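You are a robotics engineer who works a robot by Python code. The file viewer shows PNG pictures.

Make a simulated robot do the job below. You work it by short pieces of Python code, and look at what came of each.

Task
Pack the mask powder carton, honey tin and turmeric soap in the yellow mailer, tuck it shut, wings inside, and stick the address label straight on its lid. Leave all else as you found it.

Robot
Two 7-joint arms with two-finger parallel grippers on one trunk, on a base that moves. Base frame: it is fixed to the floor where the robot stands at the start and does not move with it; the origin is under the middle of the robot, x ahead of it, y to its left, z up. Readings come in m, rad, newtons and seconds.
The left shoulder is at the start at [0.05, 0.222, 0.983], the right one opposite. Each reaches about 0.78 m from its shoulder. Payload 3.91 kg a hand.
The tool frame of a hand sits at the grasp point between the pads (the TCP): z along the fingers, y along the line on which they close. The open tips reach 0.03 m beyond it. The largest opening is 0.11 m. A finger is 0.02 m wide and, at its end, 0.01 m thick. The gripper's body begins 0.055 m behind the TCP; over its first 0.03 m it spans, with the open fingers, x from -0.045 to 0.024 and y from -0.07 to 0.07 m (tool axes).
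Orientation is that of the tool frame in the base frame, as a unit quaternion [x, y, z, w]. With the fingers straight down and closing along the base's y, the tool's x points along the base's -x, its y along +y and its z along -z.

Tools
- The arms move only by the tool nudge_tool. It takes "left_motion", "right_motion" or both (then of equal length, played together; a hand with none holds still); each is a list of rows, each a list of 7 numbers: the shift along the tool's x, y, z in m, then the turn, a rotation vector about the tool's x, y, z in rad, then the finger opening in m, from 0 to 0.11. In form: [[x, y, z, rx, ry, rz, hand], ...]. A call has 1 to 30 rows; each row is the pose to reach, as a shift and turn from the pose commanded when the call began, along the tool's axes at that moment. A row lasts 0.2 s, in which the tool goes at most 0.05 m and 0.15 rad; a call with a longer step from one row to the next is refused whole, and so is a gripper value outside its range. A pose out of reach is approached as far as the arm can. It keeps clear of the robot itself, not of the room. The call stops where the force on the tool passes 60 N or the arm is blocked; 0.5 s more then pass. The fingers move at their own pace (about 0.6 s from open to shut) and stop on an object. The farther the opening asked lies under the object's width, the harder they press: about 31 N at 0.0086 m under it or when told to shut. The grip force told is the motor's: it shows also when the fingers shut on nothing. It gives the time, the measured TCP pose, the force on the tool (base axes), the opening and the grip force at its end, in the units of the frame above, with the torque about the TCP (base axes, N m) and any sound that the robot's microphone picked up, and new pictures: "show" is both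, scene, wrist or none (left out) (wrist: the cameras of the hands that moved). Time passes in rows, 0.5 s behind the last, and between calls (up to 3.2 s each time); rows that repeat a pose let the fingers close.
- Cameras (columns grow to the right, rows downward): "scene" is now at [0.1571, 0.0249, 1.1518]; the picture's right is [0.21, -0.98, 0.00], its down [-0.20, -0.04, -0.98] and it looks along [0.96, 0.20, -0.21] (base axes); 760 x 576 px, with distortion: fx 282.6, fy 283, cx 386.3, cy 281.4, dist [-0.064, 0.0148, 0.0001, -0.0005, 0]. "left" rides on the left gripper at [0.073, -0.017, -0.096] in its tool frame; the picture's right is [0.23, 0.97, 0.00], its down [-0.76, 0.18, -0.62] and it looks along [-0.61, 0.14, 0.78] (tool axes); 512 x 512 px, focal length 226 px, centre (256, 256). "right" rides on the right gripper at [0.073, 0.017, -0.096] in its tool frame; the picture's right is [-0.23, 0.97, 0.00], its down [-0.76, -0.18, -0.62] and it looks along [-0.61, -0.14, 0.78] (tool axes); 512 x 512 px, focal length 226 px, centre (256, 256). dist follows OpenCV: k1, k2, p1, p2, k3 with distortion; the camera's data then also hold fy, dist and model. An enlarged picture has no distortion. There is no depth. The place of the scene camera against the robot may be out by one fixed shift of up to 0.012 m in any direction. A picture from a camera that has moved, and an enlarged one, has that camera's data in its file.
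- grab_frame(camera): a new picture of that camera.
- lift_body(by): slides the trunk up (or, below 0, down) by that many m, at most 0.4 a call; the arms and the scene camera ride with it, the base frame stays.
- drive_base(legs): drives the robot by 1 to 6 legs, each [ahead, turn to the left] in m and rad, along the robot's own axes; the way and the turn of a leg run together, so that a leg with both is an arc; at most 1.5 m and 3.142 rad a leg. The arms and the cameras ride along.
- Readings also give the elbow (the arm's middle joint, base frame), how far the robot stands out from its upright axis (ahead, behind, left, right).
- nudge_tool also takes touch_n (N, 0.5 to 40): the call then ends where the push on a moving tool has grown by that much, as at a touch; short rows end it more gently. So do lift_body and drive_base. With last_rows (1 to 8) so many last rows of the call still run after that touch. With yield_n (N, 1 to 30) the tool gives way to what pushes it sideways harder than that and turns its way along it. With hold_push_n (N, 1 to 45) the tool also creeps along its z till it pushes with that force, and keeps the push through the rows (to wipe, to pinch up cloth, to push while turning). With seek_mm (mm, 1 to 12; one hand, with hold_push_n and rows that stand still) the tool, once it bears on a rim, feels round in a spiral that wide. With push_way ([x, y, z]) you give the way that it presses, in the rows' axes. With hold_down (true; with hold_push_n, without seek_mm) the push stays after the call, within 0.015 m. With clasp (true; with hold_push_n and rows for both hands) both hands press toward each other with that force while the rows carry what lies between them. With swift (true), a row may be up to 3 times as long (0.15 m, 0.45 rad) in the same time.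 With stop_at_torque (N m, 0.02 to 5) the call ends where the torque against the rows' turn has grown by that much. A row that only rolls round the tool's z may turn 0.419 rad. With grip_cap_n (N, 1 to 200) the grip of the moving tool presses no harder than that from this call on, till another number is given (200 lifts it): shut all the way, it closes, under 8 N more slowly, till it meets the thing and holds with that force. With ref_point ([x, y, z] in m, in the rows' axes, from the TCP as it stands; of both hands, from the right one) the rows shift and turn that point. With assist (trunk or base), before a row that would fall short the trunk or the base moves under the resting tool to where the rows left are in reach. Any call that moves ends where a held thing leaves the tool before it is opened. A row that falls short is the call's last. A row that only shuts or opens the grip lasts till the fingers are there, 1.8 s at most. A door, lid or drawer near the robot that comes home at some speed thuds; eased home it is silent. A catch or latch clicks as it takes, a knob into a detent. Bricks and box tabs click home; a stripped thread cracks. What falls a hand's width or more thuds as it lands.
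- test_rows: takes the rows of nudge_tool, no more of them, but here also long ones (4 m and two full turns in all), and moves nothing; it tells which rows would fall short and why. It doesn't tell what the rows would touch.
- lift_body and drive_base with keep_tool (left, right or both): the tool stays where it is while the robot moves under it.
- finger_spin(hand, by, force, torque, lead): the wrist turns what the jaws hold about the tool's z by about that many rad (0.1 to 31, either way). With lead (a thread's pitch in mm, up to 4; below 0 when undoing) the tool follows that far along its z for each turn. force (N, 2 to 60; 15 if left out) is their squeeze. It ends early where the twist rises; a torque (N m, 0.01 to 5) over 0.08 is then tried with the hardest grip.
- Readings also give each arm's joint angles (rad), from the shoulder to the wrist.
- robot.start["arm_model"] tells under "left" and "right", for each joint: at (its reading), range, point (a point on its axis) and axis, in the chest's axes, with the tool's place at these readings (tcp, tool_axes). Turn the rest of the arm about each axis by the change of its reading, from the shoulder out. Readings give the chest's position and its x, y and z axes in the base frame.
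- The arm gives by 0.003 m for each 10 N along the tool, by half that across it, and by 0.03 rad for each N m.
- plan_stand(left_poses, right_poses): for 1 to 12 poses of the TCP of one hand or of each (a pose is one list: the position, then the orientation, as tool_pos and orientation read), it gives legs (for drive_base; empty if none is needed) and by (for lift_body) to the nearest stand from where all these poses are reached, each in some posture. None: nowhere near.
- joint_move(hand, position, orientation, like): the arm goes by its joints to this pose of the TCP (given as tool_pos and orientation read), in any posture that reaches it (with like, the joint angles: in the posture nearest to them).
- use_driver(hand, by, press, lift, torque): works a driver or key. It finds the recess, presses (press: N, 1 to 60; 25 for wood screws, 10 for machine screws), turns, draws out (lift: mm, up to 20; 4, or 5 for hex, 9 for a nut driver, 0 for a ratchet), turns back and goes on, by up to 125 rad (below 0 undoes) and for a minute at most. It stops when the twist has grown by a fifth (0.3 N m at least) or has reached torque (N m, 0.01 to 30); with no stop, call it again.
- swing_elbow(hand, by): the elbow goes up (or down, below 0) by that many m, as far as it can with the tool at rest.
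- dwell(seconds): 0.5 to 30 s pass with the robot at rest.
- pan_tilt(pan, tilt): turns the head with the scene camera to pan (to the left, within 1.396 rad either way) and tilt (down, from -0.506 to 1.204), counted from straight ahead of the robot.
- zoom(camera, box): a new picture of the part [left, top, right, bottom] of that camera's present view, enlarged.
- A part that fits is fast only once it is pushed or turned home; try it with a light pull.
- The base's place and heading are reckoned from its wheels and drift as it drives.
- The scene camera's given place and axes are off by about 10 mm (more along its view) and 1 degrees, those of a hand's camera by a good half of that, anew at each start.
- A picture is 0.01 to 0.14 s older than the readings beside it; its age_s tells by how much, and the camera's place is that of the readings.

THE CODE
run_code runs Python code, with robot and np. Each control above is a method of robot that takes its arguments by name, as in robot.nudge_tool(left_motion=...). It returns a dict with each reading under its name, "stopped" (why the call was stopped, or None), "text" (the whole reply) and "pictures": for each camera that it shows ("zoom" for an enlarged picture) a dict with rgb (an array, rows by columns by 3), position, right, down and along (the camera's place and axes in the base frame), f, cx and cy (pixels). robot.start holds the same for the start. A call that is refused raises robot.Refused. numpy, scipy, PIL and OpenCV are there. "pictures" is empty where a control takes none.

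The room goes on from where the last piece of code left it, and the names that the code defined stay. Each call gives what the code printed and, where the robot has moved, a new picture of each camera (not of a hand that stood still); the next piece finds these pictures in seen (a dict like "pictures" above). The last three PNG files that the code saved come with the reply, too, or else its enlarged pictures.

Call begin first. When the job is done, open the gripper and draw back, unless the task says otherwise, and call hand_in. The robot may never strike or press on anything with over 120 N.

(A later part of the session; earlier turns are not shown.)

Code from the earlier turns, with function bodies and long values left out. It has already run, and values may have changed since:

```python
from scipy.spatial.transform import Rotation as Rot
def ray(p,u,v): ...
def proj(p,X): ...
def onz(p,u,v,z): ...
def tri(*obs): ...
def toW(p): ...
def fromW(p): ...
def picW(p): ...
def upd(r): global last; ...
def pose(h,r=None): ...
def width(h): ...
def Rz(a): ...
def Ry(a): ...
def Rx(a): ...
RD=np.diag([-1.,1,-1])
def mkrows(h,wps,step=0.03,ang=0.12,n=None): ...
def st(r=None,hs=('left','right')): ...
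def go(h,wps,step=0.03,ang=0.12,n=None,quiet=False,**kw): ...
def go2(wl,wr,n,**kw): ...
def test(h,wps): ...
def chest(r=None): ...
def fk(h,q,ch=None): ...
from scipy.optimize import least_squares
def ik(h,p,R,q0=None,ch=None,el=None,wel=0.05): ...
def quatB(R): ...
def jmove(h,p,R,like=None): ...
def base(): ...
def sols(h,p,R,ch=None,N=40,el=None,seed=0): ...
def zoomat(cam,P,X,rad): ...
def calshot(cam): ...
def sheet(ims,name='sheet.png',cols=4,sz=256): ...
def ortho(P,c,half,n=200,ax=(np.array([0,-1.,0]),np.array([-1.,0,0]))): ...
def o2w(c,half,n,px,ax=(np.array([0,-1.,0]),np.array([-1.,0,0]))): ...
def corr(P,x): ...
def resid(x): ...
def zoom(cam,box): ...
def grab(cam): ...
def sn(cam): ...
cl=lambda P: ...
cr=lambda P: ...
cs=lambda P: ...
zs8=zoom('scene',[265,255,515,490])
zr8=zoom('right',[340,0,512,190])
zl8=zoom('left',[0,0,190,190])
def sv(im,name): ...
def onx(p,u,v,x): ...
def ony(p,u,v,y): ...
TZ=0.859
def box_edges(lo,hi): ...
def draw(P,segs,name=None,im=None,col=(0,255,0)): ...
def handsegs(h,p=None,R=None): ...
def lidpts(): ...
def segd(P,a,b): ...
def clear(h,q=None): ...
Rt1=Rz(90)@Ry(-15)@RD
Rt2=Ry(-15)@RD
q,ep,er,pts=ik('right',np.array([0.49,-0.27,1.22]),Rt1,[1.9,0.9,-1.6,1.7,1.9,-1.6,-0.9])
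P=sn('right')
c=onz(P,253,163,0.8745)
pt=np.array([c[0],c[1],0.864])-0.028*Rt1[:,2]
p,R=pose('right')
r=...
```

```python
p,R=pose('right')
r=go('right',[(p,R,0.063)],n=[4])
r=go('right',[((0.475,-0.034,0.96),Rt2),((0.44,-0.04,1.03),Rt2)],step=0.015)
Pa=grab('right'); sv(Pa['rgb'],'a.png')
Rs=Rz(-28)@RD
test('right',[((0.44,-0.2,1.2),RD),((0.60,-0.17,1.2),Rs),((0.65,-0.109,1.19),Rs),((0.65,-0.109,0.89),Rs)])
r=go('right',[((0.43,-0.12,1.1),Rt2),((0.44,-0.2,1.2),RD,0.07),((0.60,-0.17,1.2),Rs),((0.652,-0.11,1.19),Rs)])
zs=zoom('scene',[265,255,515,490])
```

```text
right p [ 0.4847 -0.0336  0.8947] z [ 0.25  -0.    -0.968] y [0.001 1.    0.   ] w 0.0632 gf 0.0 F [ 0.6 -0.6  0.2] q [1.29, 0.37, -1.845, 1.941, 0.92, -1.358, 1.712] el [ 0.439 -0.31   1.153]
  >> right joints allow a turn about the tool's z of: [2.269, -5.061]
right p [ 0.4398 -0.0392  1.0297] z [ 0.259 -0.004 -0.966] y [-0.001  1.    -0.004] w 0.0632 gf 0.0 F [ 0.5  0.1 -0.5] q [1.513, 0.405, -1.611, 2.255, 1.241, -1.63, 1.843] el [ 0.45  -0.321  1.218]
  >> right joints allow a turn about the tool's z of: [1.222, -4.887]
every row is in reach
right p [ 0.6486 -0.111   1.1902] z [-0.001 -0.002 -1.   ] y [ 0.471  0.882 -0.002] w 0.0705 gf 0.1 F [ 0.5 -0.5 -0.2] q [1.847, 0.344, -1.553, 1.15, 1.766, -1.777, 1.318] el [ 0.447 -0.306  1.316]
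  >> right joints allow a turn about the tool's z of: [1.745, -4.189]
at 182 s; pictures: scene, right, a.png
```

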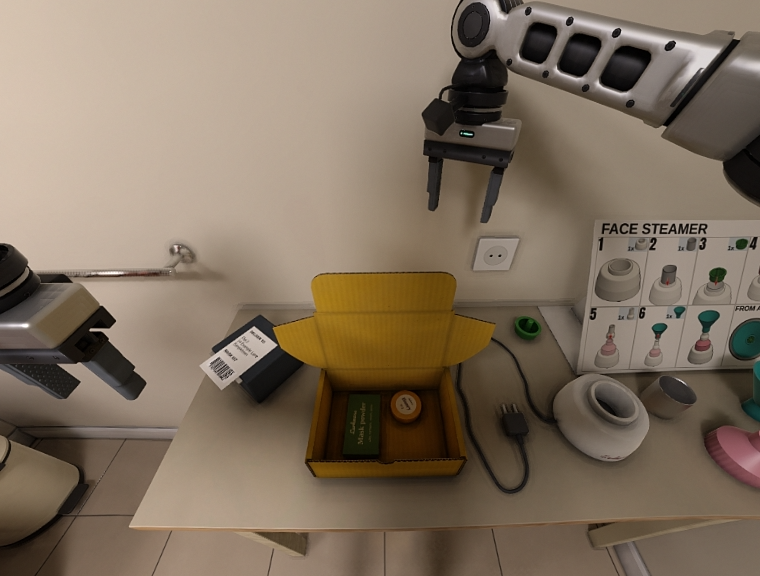

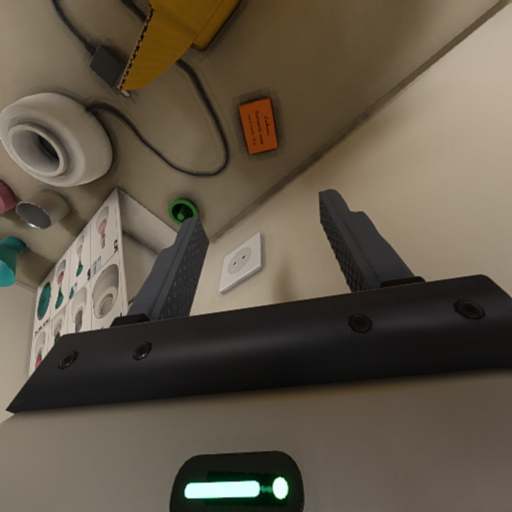

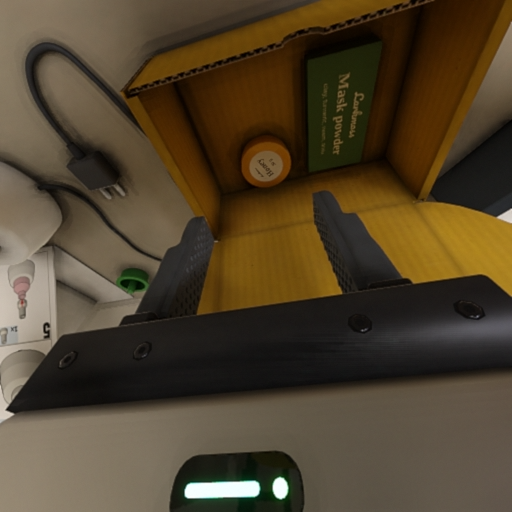

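```python
Rs=Rz(62)@RD
r=go('right',[((0.645,-0.109,1.19),Rs,0.095),((0.647,-0.108,0.97),Rs)]); print(clear('right'))
q,ep,er,pts=ik('right',np.array([0.647,-0.108,0.889]),Rs); print(clear('right',q))
```

```text
right p [ 0.6491 -0.1072  0.9712] z [ 0.005 -0.002 -1.   ] y [-0.881  0.474 -0.006] w 0.0953 gf 0.0 F [ 0.1 -0.6 -0.7] q [1.447, 0.377, -1.635, 1.246, 1.492, -1.428, -0.199] el [ 0.45  -0.315  1.203]
  >> right joints allow a turn about the tool's z of: [3.142, -2.793]
{'fore': np.float64(0.051), 'hand': np.float64(0.066), 'cam': np.float64(0.042), 'body': np.float64(0.038)}
{'fore': np.float64(0.019), 'hand': np.float64(0.063), 'cam': np.float64(0.038), 'body': np.float64(0.035)}
at 187 s; pictures: scene, right
```

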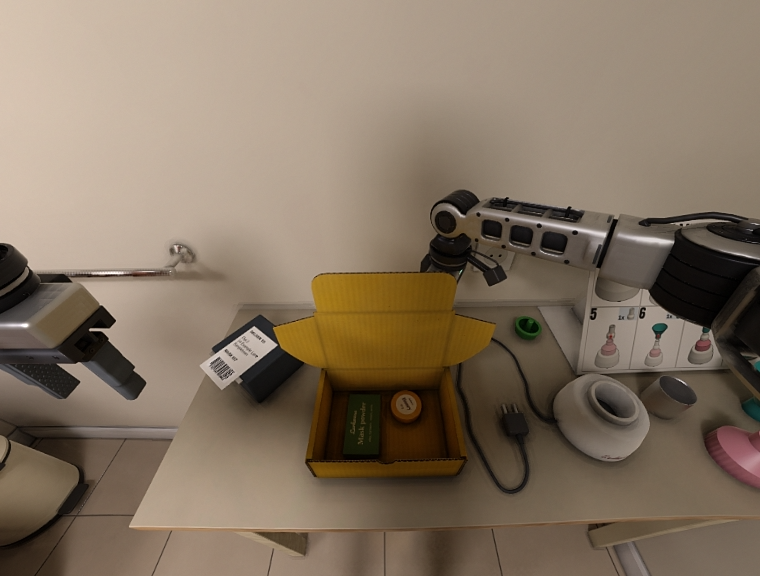

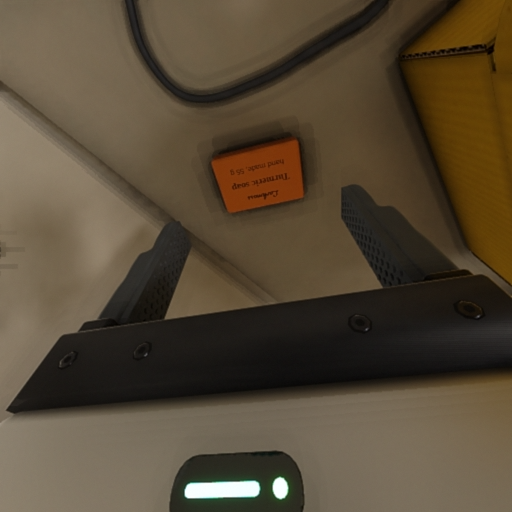

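```python
P=sn('right')
cs_=np.array([onz(P,*uv,0.875) for uv in((211,161),(298,139),(304,197),(229,213))]); print(cs_,cs_.mean(0))
d=(cs_[0]+cs_[3]-cs_[1]-cs_[2])/2; a=np.degrees(np.arctan2(d[1],d[0])); print(a,np.linalg.norm(d))
ps=cs_.mean(0); Rs=Rz(a+90)@RD
r=go('right',[((ps[0],ps[1],0.901),Rs)],step=0.008,touch_n=5)
r=go('right',[((ps[0],ps[1],0.884),Rs)],step=0.002,touch_n=4)
p,R=pose('right')
r=go('right',[(p,R,0.0)],n=[8],grip_cap_n=24)
za=zoom('right',[130,90,390,350])
p,R=pose('right')
r=go('right',[(p+[0,0,0.02],R)],step=0.003)
if not r['stopped']: r=go('right',[(p+[0,0,0.1],R)],step=0.008)
if not r['stopped']: r=go('right',[((0.645,-0.115,1.2),R)],step=0.012)
zb=zoom('right',[130,90,390,350])
```

```text
[[ 0.6702 -0.1439  0.875 ]
 [ 0.6088 -0.1119  0.875 ]
 [ 0.6309 -0.07    0.875 ]
 [ 0.692  -0.1019  0.875 ]] [ 0.6505 -0.1069  0.875 ]
-27.550978198623667 0.06909444424748588
right p [ 0.6512 -0.1074  0.8998] z [-0.006  0.004 -1.   ] y [-0.887  0.461  0.007] w 0.0953 gf 0.1 F [-0.8 -0.4 -0.8] q [1.326, 0.319, -1.681, 1.114, 1.447, -1.304, -0.271] el [ 0.448 -0.299  1.169]
  >> right joints allow a turn about the tool's z of: [3.316, -2.618]
STOPPED: stopped in row 8 (right hand): the force on the tool changed by as much as was asked; the commanded pose now lies on the row's line, as far along as the tool got
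right p [ 0.6494 -0.1062  0.8905] z [ 0.006  0.002 -1.   ] y [-0.887  0.461 -0.004] w 0.0953 gf 0.1 F [-0.4  0.6  1.3] q [1.307, 0.316, -1.684, 1.108, 1.429, -1.283, -0.267] el [ 0.45  -0.298  1.162]
  >> right joints allow a turn about the tool's z of: [3.316, -2.618] | stopped in row 8 (right hand): the force on the tool changed by as much as was asked; the commanded pose now lies on the row's line, as far along as the tool got
right p [ 0.6493 -0.1063  0.8904] z [ 0.003  0.003 -1.   ] y [-0.887  0.461 -0.001] w 0.0691 gf 20.8 F [-1.4 -0.5  0.2] q [1.307, 0.316, -1.684, 1.108, 1.429, -1.283, -0.267] el [ 0.45  -0.298  1.162]
  >> right joints allow a turn about the tool's z of: [3.316, -2.618]
right p [ 0.65   -0.1056  0.9105] z [ 0.003  0.003 -1.   ] y [-0.887  0.461 -0.001] w 0.0691 gf 21.0 F [-0.1 -0.5  0.2] q [1.339, 0.333, -1.667, 1.147, 1.438, -1.323, -0.253] el [ 0.449 -0.303  1.176]
  >> right joints allow a turn about the tool's z of: [3.316, -2.618]
right p [ 0.6484 -0.1072  0.9899] z [ 0.003  0.003 -1.   ] y [-0.887  0.461 -0.001] w 0.0691 gf 20.9 F [-0.1 -0.1 -0.7] q [1.477, 0.384, -1.623, 1.26, 1.515, -1.457, -0.211] el [ 0.455 -0.314  1.211]
  >> right joints allow a turn about the tool's z of: [3.142, -2.793]
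right p [ 0.6464 -0.1132  1.1995] z [ 0.003  0.003 -1.   ] y [-0.887  0.461 -0.001] w 0.0691 gf 20.9 F [-0.6 -0.7 -1.3] q [1.803, 0.354, -1.442, 1.168, 1.695, -1.843, -0.25] el [ 0.447 -0.305  1.308]
  >> right joints allow a turn about the tool's z of: [3.316, -2.618]
at 203 s; pictures: scene, right, 249_zoom.png, 253_zoom.png
```

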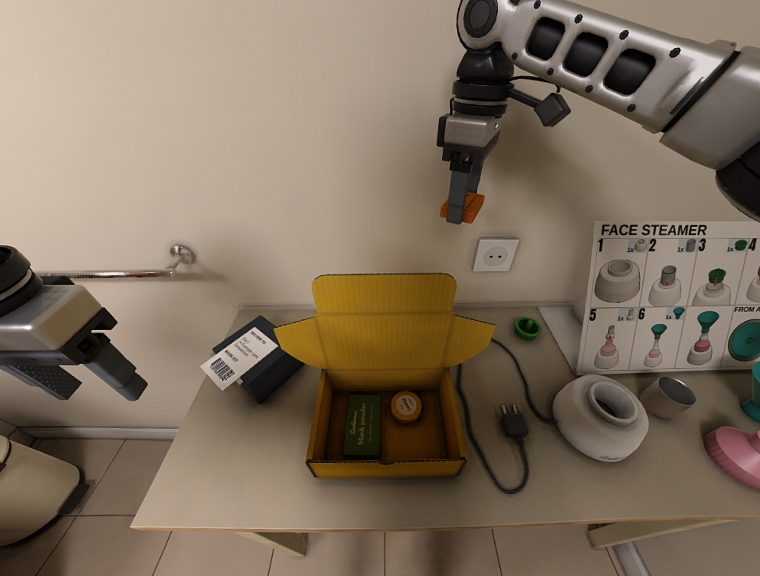

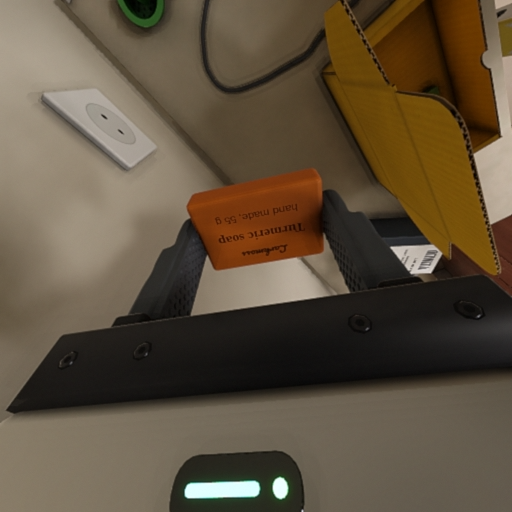

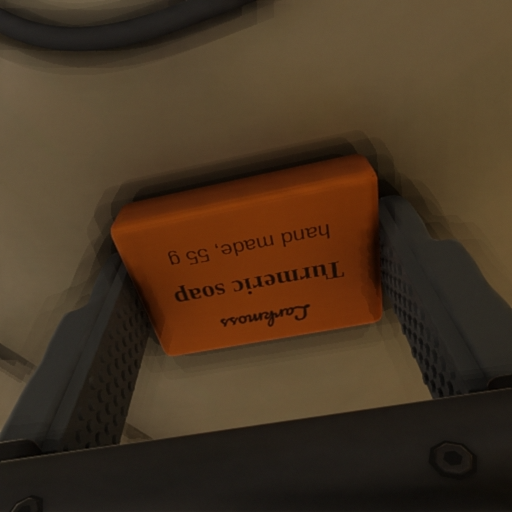

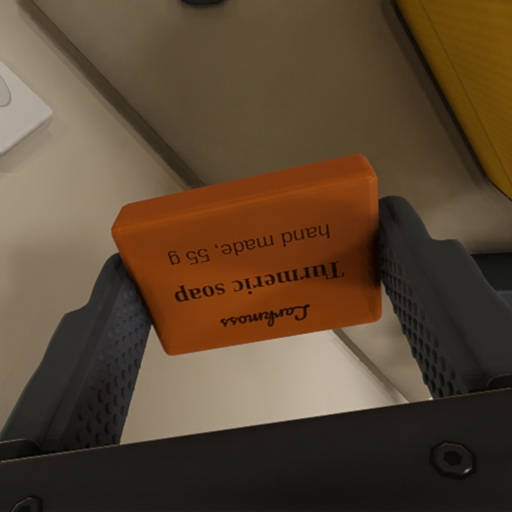

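```python
r=go('right',[((0.60,-0.17,1.2),Rz(50)@RD),((0.44,-0.17,1.19),RD)],step=0.015,ang=0.1)
r=go('right',[((0.435,-0.034,1.05),RD),((0.437,-0.034,0.975),RD)],step=0.015)
print(base())
P=grab('right'); p,R=pose('right')
def ontool(P,u,v,p,R,axis,val):
    o,d=ray(P,u,v); o=R.T@(o-p); d=R.T@d; return o+d*(val-o[axis])/d[axis]
for uv in[(335,190),(350,212),(364,213),(410,276),(423,281)]: print(uv,ontool(P,*uv,p,R,0,0.01))
zs=zoom('scene',[265,300,515,490])
```

```text
right p [ 0.4403 -0.1706  1.1903] z [ 0.002 -0.002 -1.   ] y [ 0.002  1.    -0.002] w 0.0691 gf 21.1 F [ 0.1 -0.6  0.2] q [2.012, 0.89, -1.531, 2.173, 2.018, -1.724, 1.323] el [ 0.35  -0.442  1.328]
  >> right joints allow a turn about the tool's z of: [1.745, -4.363]
right p [ 0.4361 -0.0343  0.975 ] z [-0.001 -0.004 -1.   ] y [-0.002  1.    -0.004] w 0.0691 gf 21.6 F [-0.5 -0.7 -0.2] q [1.616, 0.361, -1.88, 2.063, 1.471, -1.295, 1.705] el [ 0.454 -0.311  1.247]
  >> right joints allow a turn about the tool's z of: [1.222, -4.712]
(array([ 0.1197, -0.0032]), -0.0030000000000000027)
(335, 190) [0.01   0.0445 0.0251]
(350, 212) [ 0.01    0.0444 -0.0001]
(364, 213) [ 0.01    0.0494 -0.0032]
(410, 276) [ 0.01    0.0485 -0.043 ]
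(423, 281) [ 0.01    0.0507 -0.0456]
at 211 s; pictures: scene, right, 258_zoom.png
```

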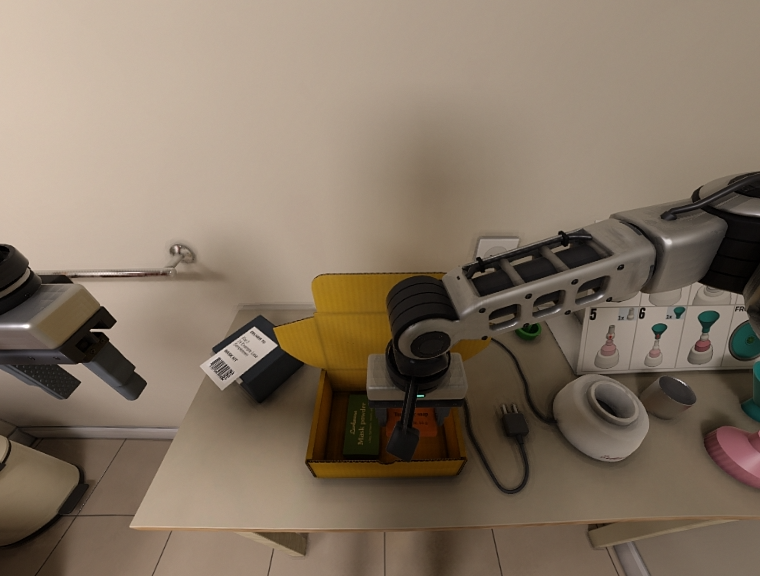

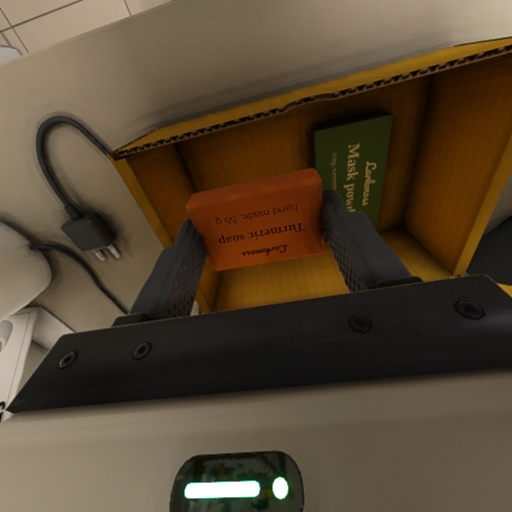

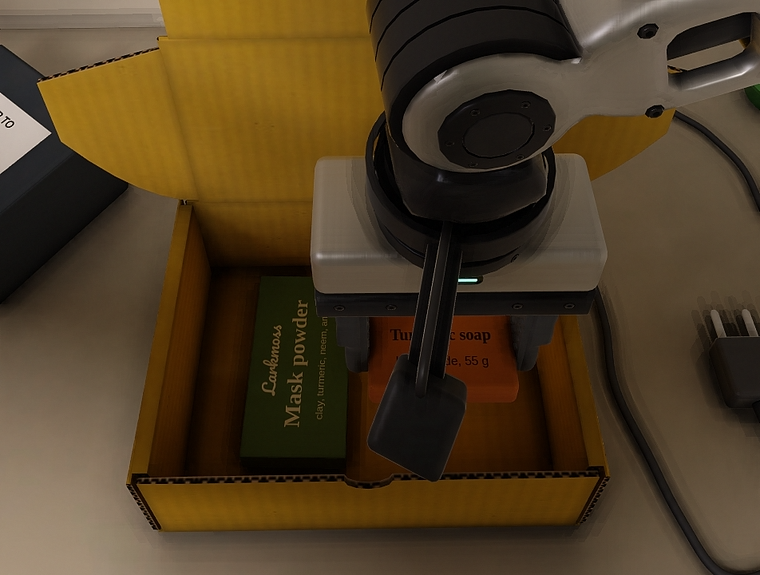

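```python
ce=onz(P,313,131,0.877); print(ce,onz(P,393,114,0.877),onz(P,111,155,0.938),onz(Pa,266,163,0.877))
yy=ce[1]-0.0485
r=go('right',[((0.439,yy,0.915),RD)],step=0.008,touch_n=5)
r=go('right',[((0.439,yy,0.886),RD)],step=0.002,touch_n=4)
p,R=pose('right')
if p[2]<0.898:
    r=go('right',[(p,R,0.076)],n=[4])
    r=go('right',[((0.438,yy,0.99),RD)],step=0.015)
    Pa=grab('right'); sv(Pa['rgb'],'a.png')
    r=go('right',[((0.41,-0.08,1.06),RD),((0.40,-0.28,1.12),RD)])
    zs=zoom('scene',[265,255,515,490])
```

```text
[0.4103 0.0133 0.877 ] [0.4117 0.0698 0.877 ] [ 0.3856 -0.105   0.938 ] [ 0.4904 -0.0335  0.877 ]
right p [ 0.4374 -0.0356  0.9148] z [-0.001  0.004 -1.   ] y [-0.     1.     0.004] w 0.0691 gf 21.3 F [ 0.6  0.3 -0.6] q [1.491, 0.342, -1.965, 1.984, 1.321, -1.215, 1.698] el [ 0.452 -0.304  1.211]
  >> right joints allow a turn about the tool's z of: [1.396, -4.712]
STOPPED: stopped in row 14 (right hand): the force on the tool changed by as much as was asked; the commanded pose now lies on the row's line, as far along as the tool got
right p [ 0.4387 -0.0344  0.8931] z [-0.003  0.005 -1.   ] y [-0.002  1.     0.005] w 0.0691 gf 21.1 F [ 0.9 -0.   0.6] q [1.459, 0.323, -2.005, 1.943, 1.285, -1.175, 1.696] el [ 0.453 -0.3    1.201]
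  >> right joints allow a turn about the tool's z of: [1.396, -4.712] | stopped in row 14 (right hand): the force on the tool changed by as much as was asked; the commanded pose now lies on the row's line, as far along as the tool got
right p [ 0.4386 -0.0343  0.8931] z [-0.001  0.006 -1.   ] y [-0.     1.     0.006] w 0.0762 gf 0.0 F [-0.9 -0.5  0.4] q [1.443, 0.328, -1.993, 1.939, 1.274, -1.187, 1.691] el [ 0.454 -0.3    1.196]
  >> right joints allow a turn about the tool's z of: [1.396, -4.712]
right p [ 0.4381 -0.0354  0.9888] z [-0.001 -0.004 -1.   ] y [-0.     1.    -0.004] w 0.0762 gf 0.2 F [ 0.2 -0.2  1.1] q [1.632, 0.377, -1.84, 2.068, 1.503, -1.332, 1.689] el [ 0.45  -0.312  1.249]
  >> right joints allow a turn about the tool's z of: [1.222, -4.712]
right p [ 0.3998 -0.2788  1.1234] z [ 0.002 -0.    -1.   ] y [-0.002  1.    -0.   ] w 0.0762 gf 0.0 F [-0.5 -0.5 -0.5] q [1.915, 1.4, -1.614, 2.409, 1.829, -1.721, 1.023] el [ 0.234 -0.513  1.26 ]
  >> right joints allow a turn about the tool's z of: [1.92, -4.014]
at 222 s; pictures: scene, right, a.png
```

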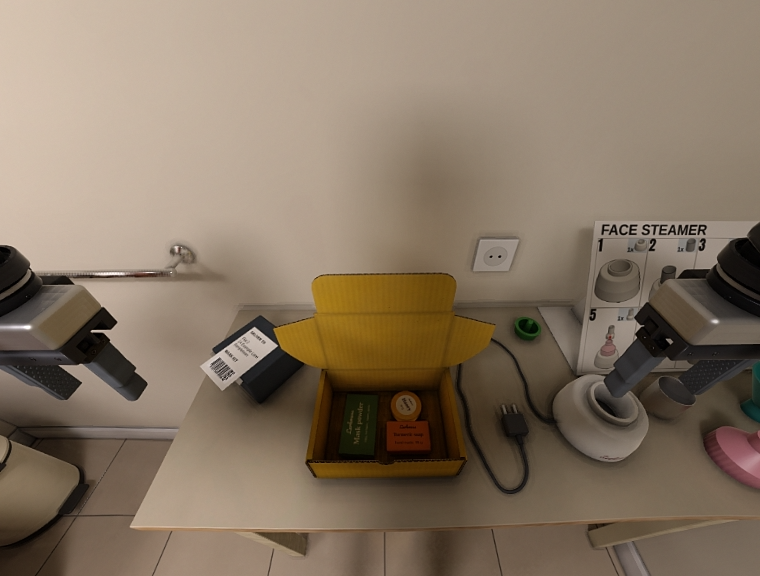

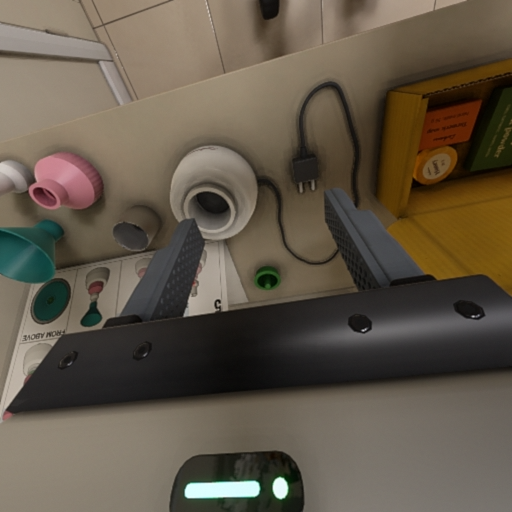

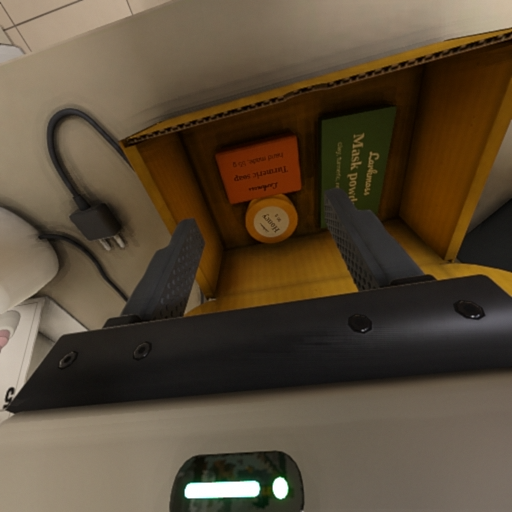

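```python
def lean(u,deg):
    # top of the tool leans towards horizontal direction u
    ax=np.cross([0,0,1.],[u[0],u[1],0]); return Rot.from_rotvec(ax/np.linalg.norm(ax)*np.radians(deg)).as_matrix()
WC={'left':np.array([0.530,0.099]),'right':np.array([0.532,-0.092])}
def wingpose(h,phi,r=0.052,off=0.0115,z=0.998,ln=20,yawk=0.3):
    s=1 if h=='left' else -1; f=np.radians(phi)
    u=np.array([-np.sin(f),s*np.cos(f)]); nb=np.array([np.cos(f),s*np.sin(f)])
    tip=np.array([*(WC[h]+r*u+off*nb),z]); R=lean(u,ln)@Rz(s*phi*yawk)@RD
    return tip-0.03*R[:,2],R
p0,R0=wingpose('left',0,off=0.022)
test('left',[(p0+[0,0.02,0.12],R0),(p0,R0)]+[wingpose('left',f) for f in range(0,151,30)])
r=go('left',[(p0+[0,0.02,0.13],R0,0.0),(p0,R0)],step=0.02)
r=go('right',[((0.40,-0.10,1.22),Rz(20)@Ry(12)@RD,0.11)],quiet=True)
r=go('left',[wingpose('left',f) for f in range(0,46,5)],n=[2]+[1]*9)
zs=zoom('scene',[235,245,515,490])
```

```text
every row is in reach
left p [0.551  0.1617 1.0262] z [ 0.001 -0.341 -0.94 ] y [ 0.     0.94  -0.341] w 0.0 gf 24.3 F [-0.2  0.5  0.3] q [1.66, 0.906, -1.799, 1.855, -1.34, 1.127, -2.265] el [0.37  0.446 1.254]
  >> left joints allow a turn about the tool's z of: [0.698, -5.585]
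left p [0.4973 0.1507 1.0278] z [ 0.242 -0.247 -0.938] y [-0.195  0.935 -0.296] w 0.0 gf 24.2 F [0.5 0.7 0.6] q [1.763, 0.99, -1.918, 2.274, -1.794, 1.052, -1.571] el [0.347 0.461 1.265]
  >> left joints allow a turn about the tool's z of: [1.396, -4.538]
at 231 s; pictures: scene, right, left, 272_zoom.png
```

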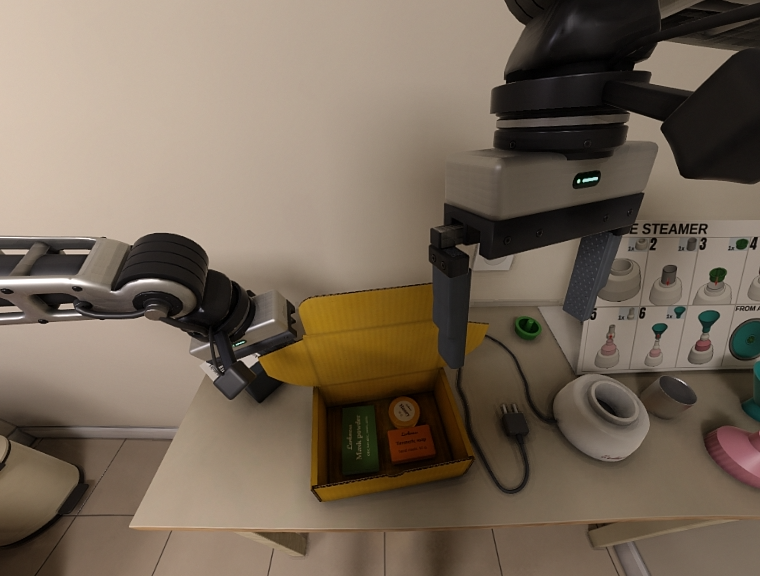

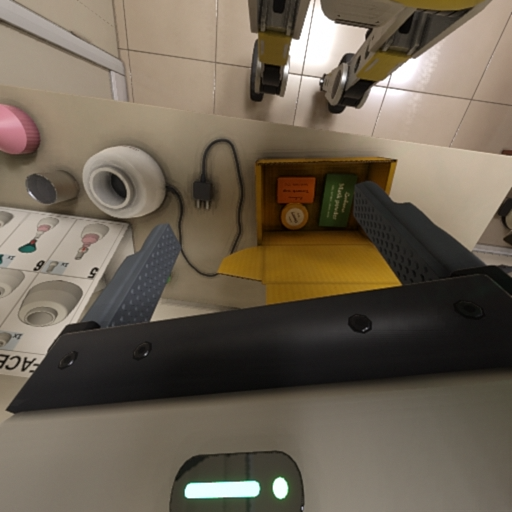

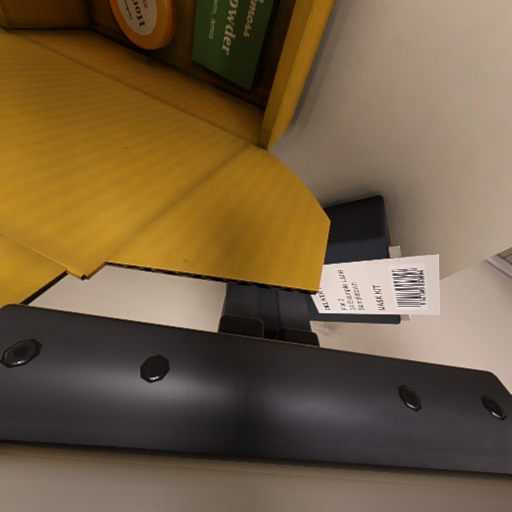

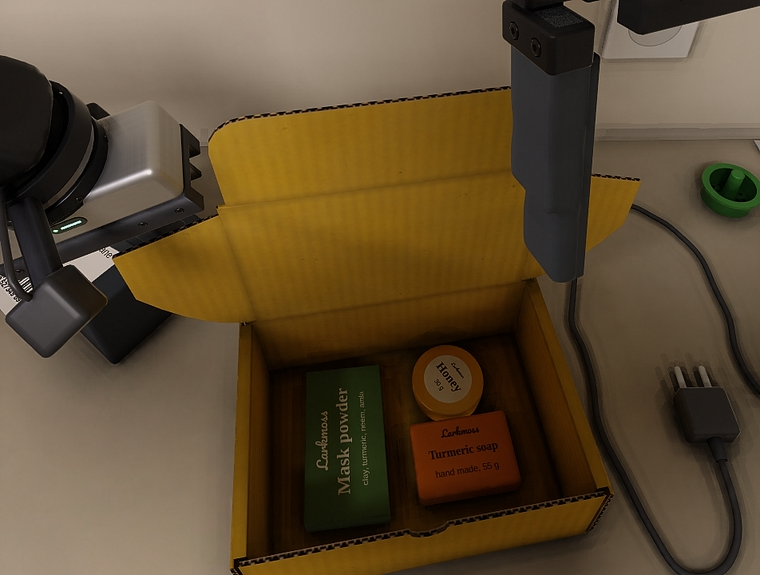

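```python
zsA=zs; RA=sn('right'); LA=sn('left')
r=go('left',[wingpose('left',20),wingpose('left',0,off=0.02),(p0+[0,0.02,0.15],R0)],step=0.012)
r=go('left',[((0.50,0.22,1.22),Rz(-15)@Ry(15)@RD)])
r=go('right',[((0.50,-0.2,1.22),Rz(15)@Ry(15)@RD,0.11)],quiet=True)
zs=zoom('scene',[250,255,530,520])
zl=zoom('left',[0,50,230,280])
zr=zoom('right',[250,40,470,260])
```

```text
left p [0.5507 0.181  1.1744] z [ 0.    -0.335 -0.942] y [ 0.001  0.942 -0.335] w 0.0 gf 24.3 F [-0.   0.4 -0.7] q [1.929, 0.934, -1.663, 1.796, -1.1, 1.45, -2.267] el [0.354 0.449 1.31 ]
  >> left joints allow a turn about the tool's z of: [0.698, -5.585]
left p [0.4992 0.2196 1.2209] z [-0.255  0.061 -0.965] y [ 0.253  0.967 -0.006] w 0.0 gf 24.6 F [-0.4  0.5 -0.6] q [2.115, 0.803, -1.752, 1.726, -0.99, 1.927, -2.433] el [0.36  0.426 1.353]
  >> left joints allow a turn about the tool's z of: [0.524, -5.76]
at 238 s; pictures: scene, right, left, 277_zoom.png, 278_zoom.png, 279_zoom.png
```

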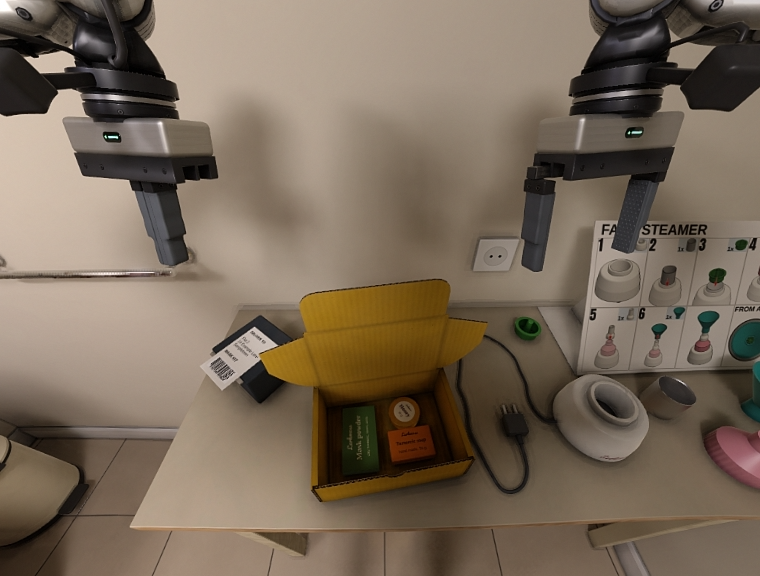

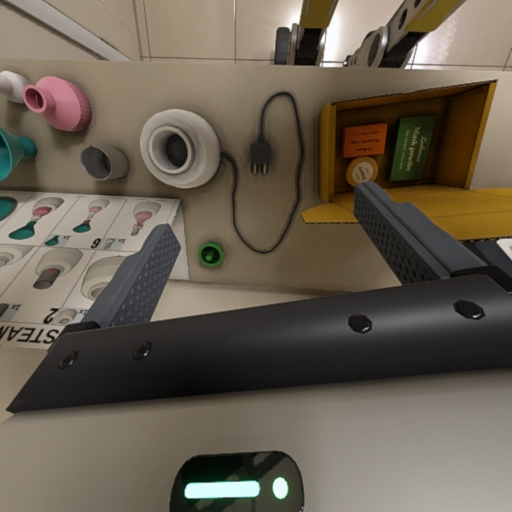

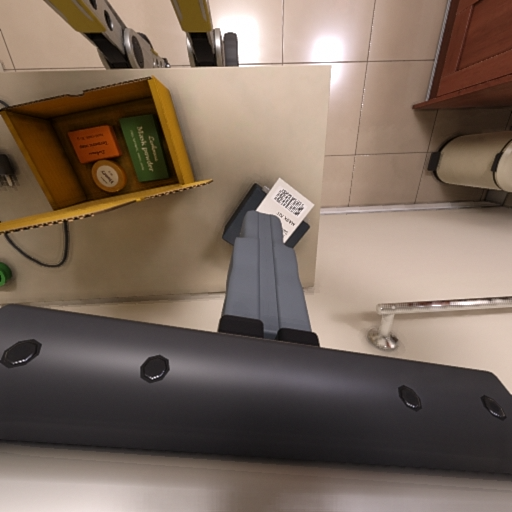

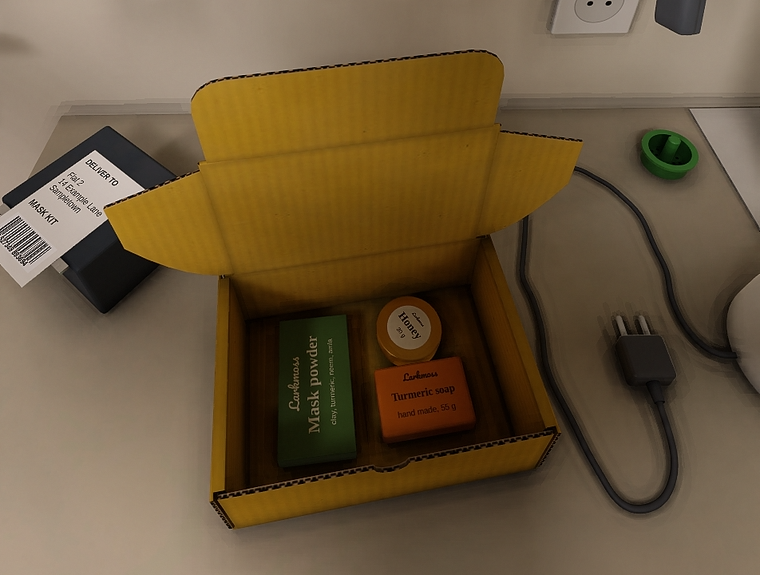

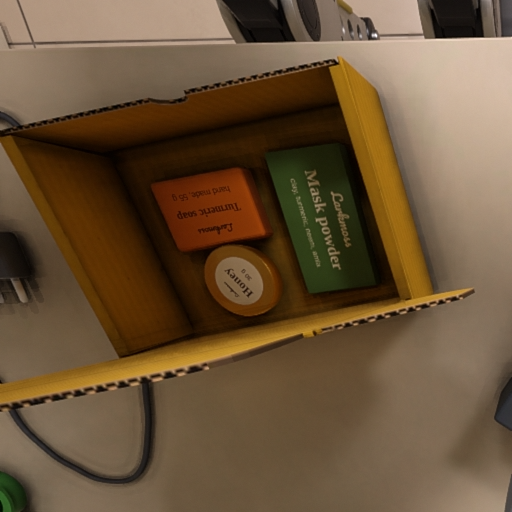

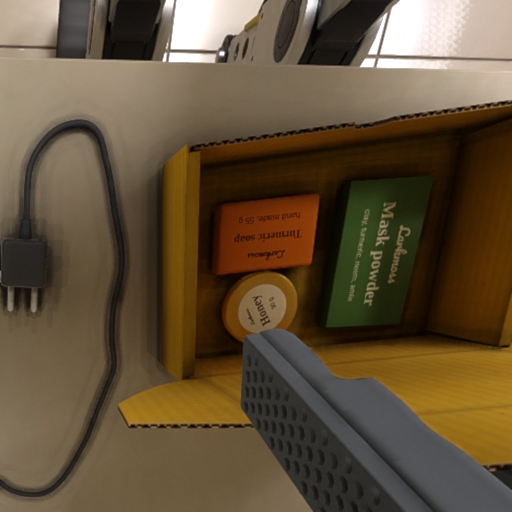

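```python
# mailer model: frame at the middle of the hinge, bx to the back, by to the left
MD=dict(D=0.143,Wo=0.1095,Wi=0.0995,H=0.939,L=0.138,Wl=0.0985,Wc=0.0955,Wf=0.0925,F=0.069,Wg=0.068)
def mframe(m):
    return np.array([m['x'],m['y'],MD['H']]),Rz(m['yaw'])
def lidframe(m):
    o,R=mframe(m); a=np.radians(m['lid'])   # lid: opening angle, 90 upright
    e=R@np.array([-np.cos(a),0,np.sin(a)]); n=R@np.array([-np.sin(a),0,-np.cos(a)]) # n: inner normal
    return o,e,n,R[:,1]
def mpts(m):
    o,R=mframe(m); D=MD; P={}
    for k,s in(('L',1),('R',-1)):
        P['F'+k+'t']=o+R@[-D['D'],s*D['Wo'],0]; P['F'+k+'i']=o+R@[-D['D']+0.003,s*D['Wi'],0]; P['F'+k+'b']=o+R@[-D['D'],s*D['Wo'],TZ+0.002-D['H']]
        P['B'+k+'t']=o+R@[-0.002,s*D['Wo'],0]; P['B'+k+'i']=o+R@[-0.002,s*D['Wi'],0]
    o,e,n,y=lidframe(m)
    f=np.radians(m['flap']); fd=e*np.cos(f)+n*np.sin(f)
    for k,s in(('L',1),('R',-1)):
        P['lid'+k]=o+e*D['L']+s*D['Wl']*y
        w=np.radians(m['w'+k]); wd=s*y*np.cos(w)+n*np.sin(w); c=o+s*D['Wc']*y
        P['w'+k+'0']=c+e*0.133; P['w'+k+'1']=c+e*0.1085+wd*D['Wg']; P['w'+k+'2']=c+e*0.056+wd*D['Wg']; P['w'+k+'3']=c+e*0.02+wd*0.048; P['w'+k+'4']=c+e*0.001+wd*0.013; P['w'+k+'5']=c
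        c=o+e*D['L']
        P['f'+k+'0']=c+s*D['Wf']*y; P['f'+k+'1']=c+s*D['Wf']*y+fd*(D['F']-0.02); P['f'+k+'2']=c+s*(D['Wf']-0.02)*y+fd*D['F']
    return P
def msegs(m):
    P=mpts(m); S=[('FLt','FRt'),('FLb','FRb'),('BLt','BRt'),('lidL','lidR'),('fL2','fR2')]
    for k in 'LR':
        S+=[('F'+k+'t','B'+k+'t'),('F'+k+'i','B'+k+'i'),('F'+k+'t','F'+k+'b'),('f'+k+'0','f'+k+'1'),('f'+k+'1','f'+k+'2')]+[('w'+k+str(i),'w'+k+str((i+1)%6)) for i in range(6)]
    return [(P[a],P[b]) for a,b in S]
def mfit(m,obs,free):
    def mk(x): d=dict(m); d.update({k:float(v) for k,v in zip(free,x)}); return d
    sc=np.array([0.01 if k in 'xy' else 5 for k in free]); x0=np.array([m[k] for k in free],float)
    def f(x):
        P=mpts(mk(x)); return np.concatenate([(proj(p,P[nm])-uv)/p['f']*((P[nm]-p['position'])@p['along'])*1000 for p,d in obs for nm,uv in d.items()]+[(x-x0)/sc*0.02])
    s=least_squares(f,x0,x_scale=sc,loss='soft_l1'); d=mk(s.x)
    print({k:round(v,4) for k,v in d.items()},'rms',np.sqrt((f(s.x)[:-len(free)]**2).mean()).round(2)); return d
M=dict(x=0.527,y=0.0025,yaw=0,lid=90,wL=0,wR=0,flap=0)
M0=mfit(M,[(zs8,dict(FLt=(172,489),FRt=(570,489),BLt=(214,266),BRt=(523,262),lidL=(196,125),lidR=(534,122),wL1=(96,163),wR1=(634,155))),(zl8,dict(FLt=(268,14),BLt=(309,364),lidL=(122,426),wL1=(319,445),wL2=(362,417))),(zr8,dict(FRt=(197,43),BRt=(162,377),lidR=(323,444),wR1=(141,459),wR2=(106,427)))],['x','y','yaw','lid','wL','wR'])
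M=mfit(M,[(zs,dict(FLt=(209,498),FRt=(560,430),BLt=(218,277),BRt=(490,236),lidL=(199,163),lidR=(500,124),wL1=(104,207),wR1=(582,140))),(zl,dict(FLt=(343,57),FRi=(13,134),lidL=(314,334),wL1=(474,291))),(zr,dict(FRt=(188,145),BRt=(181,380),wR1=(129,427),wR2=(118,404)))],['x','y','yaw','lid','wL','wR'])
MA=mfit(M,[(zsA,dict(FRt=(613,489),BLt=(240,324),BRt=(536,280),lidL=(217,207),wL1=(112,258),wR1=(640,179))),(LA,dict(BLt=(270,150),lidL=(86,279),wL1=(319,290),wL2=(330,218)))],['lid','wL','wR'])
draw(zs,msegs(M),'a.png');draw(zl,msegs(M),'b.png');draw(zr,msegs(M),'c.png')
```

```text
{'x': 0.527, 'y': 0.0028, 'yaw': 0.4639, 'lid': 90.3978, 'wL': 0.1008, 'wR': -0.631, 'flap': 0} rms 1.46
{'x': 0.5113, 'y': 0.0121, 'yaw': 8.8269, 'lid': 88.7755, 'wL': 2.5679, 'wR': 0.0254, 'flap': 0} rms 1.55
{'x': 0.5113, 'y': 0.0121, 'yaw': 8.8269, 'lid': 86.0001, 'wL': 4.2205, 'wR': -0.8853, 'flap': 0} rms 0.88
at 238 s; pictures: a.png, b.png, c.png
```

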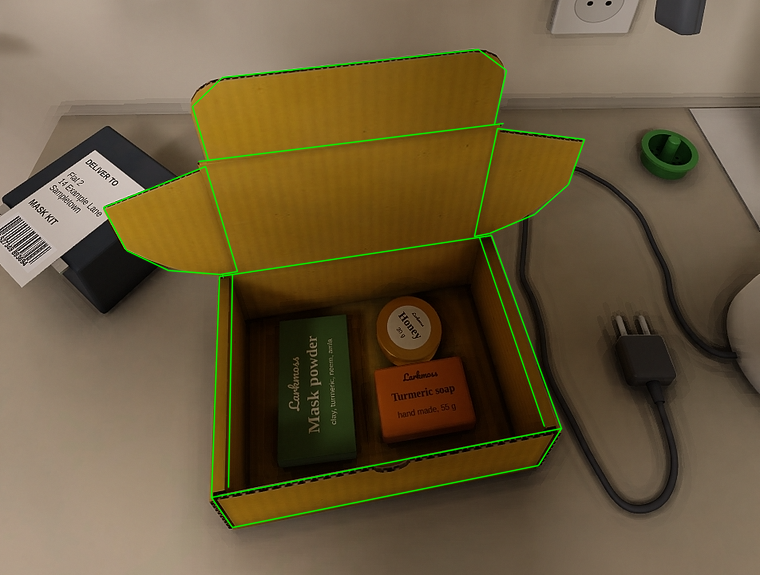

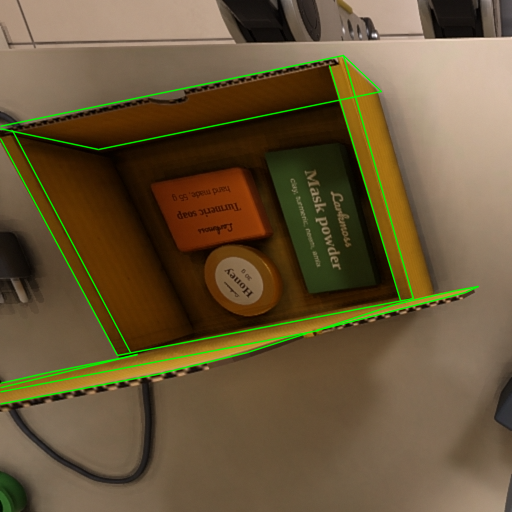

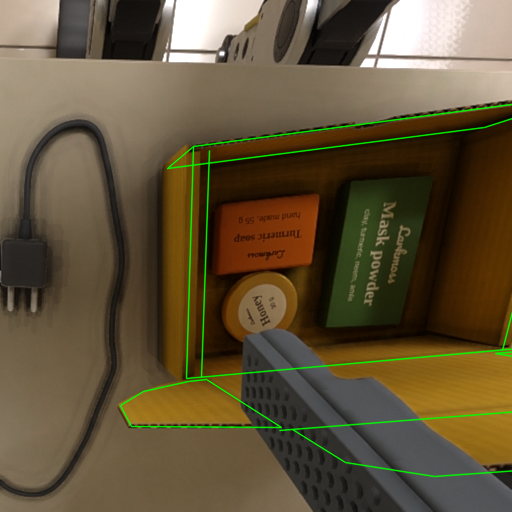

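```python
def sdbox(P,lo,hi):
    c=(np.array(lo)+hi)/2;h=(np.array(hi)-lo)/2; q=np.abs(P-c)-h
    return np.linalg.norm(np.maximum(q,0),axis=1)+np.minimum(q.max(1),0)
def handsd(h,p,R,w,X):
    P=(X-p)@R; sy=-1 if h=='left' else 1; Q=P.copy(); Q[:,1]=np.abs(Q[:,1]); d={}
    d['fing']=np.minimum(sdbox(Q,(-.01,w/2,0),(.01,w/2+.01,.03)),sdbox(Q,(-.01,w/2,-.055),(.01,w/2+.016,0)))
    d['body']=np.minimum(sdbox(P,(-.025,-.062,-.10),(.024,.062,-.055)),sdbox(P,(-.045,-.04,-.10),(0,.04,-.055)))
    rr=np.hypot(P[:,0],P[:,1])-0.045; zz=np.abs(P[:,2]+0.13)-0.03
    d['wrist']=np.minimum(np.hypot(np.maximum(rr,0),np.maximum(zz,0))+np.minimum(np.maximum(rr,zz),0),np.linalg.norm(P-[0,0,-.19],axis=1)-0.058)
    d['cam']=np.linalg.norm(P-[0.082,sy*0.017,-0.11],axis=1)-0.027
    return d
def quad(a,b,c,d,st=0.005):
    n=int(max(np.linalg.norm(b-a),np.linalg.norm(c-d))/st)+2; m=int(max(np.linalg.norm(d-a),np.linalg.norm(c-b))/st)+2
    s,t=np.meshgrid(np.linspace(0,1,n),np.linspace(0,1,m)); s=s.reshape(-1,1);t=t.reshape(-1,1)
    return (a*(1-s)+b*s)*(1-t)+(d*(1-s)+c*s)*t
def mcloud(m):
    P=mpts(m); dz=np.array([0,0,TZ-MD['H']]); C={}
    C['box']=np.vstack([quad(P[a],P[b],P[b]+dz,P[a]+dz) for a,b in(('FLt','FRt'),('BLt','BRt'),('FLt','BLt'),('FRt','BRt'),('FLi','BLi'),('FRi','BRi'))])
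    C['lid']=quad(P['wL5'],P['wR5'],P['lidR'],P['lidL'])
    C['flap']=np.vstack([quad(P['fL0'],P['fR0'],P['fR1'],P['fL1']),quad(P['fL1'],P['fR1'],P['fR2'],P['fL2'])])
    for k in'LR': C['w'+k]=np.vstack([quad(P['w'+k+'0'],P['w'+k+'1'],P['w'+k+'2'],P['w'+k+'5']),quad(P['w'+k+'5'],P['w'+k+'2'],P['w'+k+'3'],P['w'+k+'4'])])
    return C
def coll(h,p,R,w,m,thr=0.012,skip=()):
    out={}
    for k,X in mcloud(m).items():
        for part,d in handsd(h,p,R,w,X).items():
            if (k,part) not in skip and d.min()<thr: out[k+'-'+part]=round(float(d.min()),3)
    return out
def flappose(m,f,r=0.047,yin=0.025,ln=20,camout=True,s=1):
    o,e,n,y=lidframe(m); a=np.radians(f); fd=e*np.cos(a)+n*np.sin(a); l=np.radians(ln)
    z=-(s*y*np.cos(l)+fd*np.sin(l)); x=(fd*np.cos(l)-s*y*np.sin(l))*(1 if camout else -1)
    tip=o+e*MD['L']+fd*r+s*y*(MD['Wf']-yin); R=np.array([x,np.cross(z,x),z]).T
    return tip-0.03*z,R
r=upd(robot.drive_base(legs=[[-0.13,0]])); st(); print(base())
Mt=dict(M0,yaw=0,y=0.002,lid=90,wL=0,wR=0)
for ln in(0,15,30):
  for co in(True,False):
    print(ln,co,[(f,coll('left',*flappose(Mt,f,ln=ln,camout=co,r=0.042),0.003,dict(Mt,flap=f),skip=[('flap','fing')])) for f in(0,45,90,120,135,150)])
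```

```text
left p [0.3716 0.2186 1.2212] z [-0.253  0.06  -0.965] y [ 0.252  0.968 -0.005] w 0.0 gf 24.4 F [0.4 0.3 0. ] q [2.117, 0.803, -1.752, 1.724, -0.99, 1.929, -2.431] el [0.234 0.424 1.353]
right p [ 0.3725 -0.2006  1.221 ] z [-0.244 -0.069 -0.967] y [-0.259  0.966 -0.003] w 0.1102 gf 0.0 F [-0.7 -0.3  0.1] q [2.147, 0.744, -1.792, 1.717, 2.178, -1.883, 0.726] el [ 0.239 -0.411  1.362]
(array([-0.0048, -0.0019]), 0.0020000000000000018)
0 True [(0, {}), (45, {}), (90, {'wL-body': -0.003}), (120, {'wL-body': -0.011}), (135, {'lid-fing': 0.01, 'wL-fing': 0.01, 'wL-body': -0.011}), (150, {'lid-fing': 0.002, 'wL-fing': 0.001, 'wL-body': -0.011})]
0 False [(0, {}), (45, {}), (90, {}), (120, {'wL-body': -0.011}), (135, {'lid-fing': 0.01, 'wL-fing': 0.01, 'wL-body': -0.011}), (150, {'lid-fing': 0.002, 'wL-fing': 0.001, 'wL-body': -0.011})]
15 True [(0, {}), (45, {}), (90, {}), (120, {'wL-body': -0.001}), (135, {'wL-body': -0.01}), (150, {'lid-fing': 0.005, 'wL-fing': 0.005, 'wL-body': -0.015})]
15 False [(0, {}), (45, {}), (90, {}), (120, {'wL-body': 0.004}), (135, {'wL-body': -0.009}), (150, {'lid-fing': 0.005, 'wL-fing': 0.005, 'wL-body': -0.015})]
30 True [(0, {}), (45, {}), (90, {}), (120, {}), (135, {'wL-body': 0.002}), (150, {'box-cam': 0.011, 'lid-fing': 0.007, 'wL-fing': 0.009, 'wL-body': -0.012})]
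30 False [(0, {}), (45, {}), (90, {}), (120, {}), (135, {'wL-body': 0.002}), (150, {'lid-fing': 0.007, 'wL-fing': 0.009, 'wL-body': -0.012})]
at 240 s; pictures: scene, right, left
```

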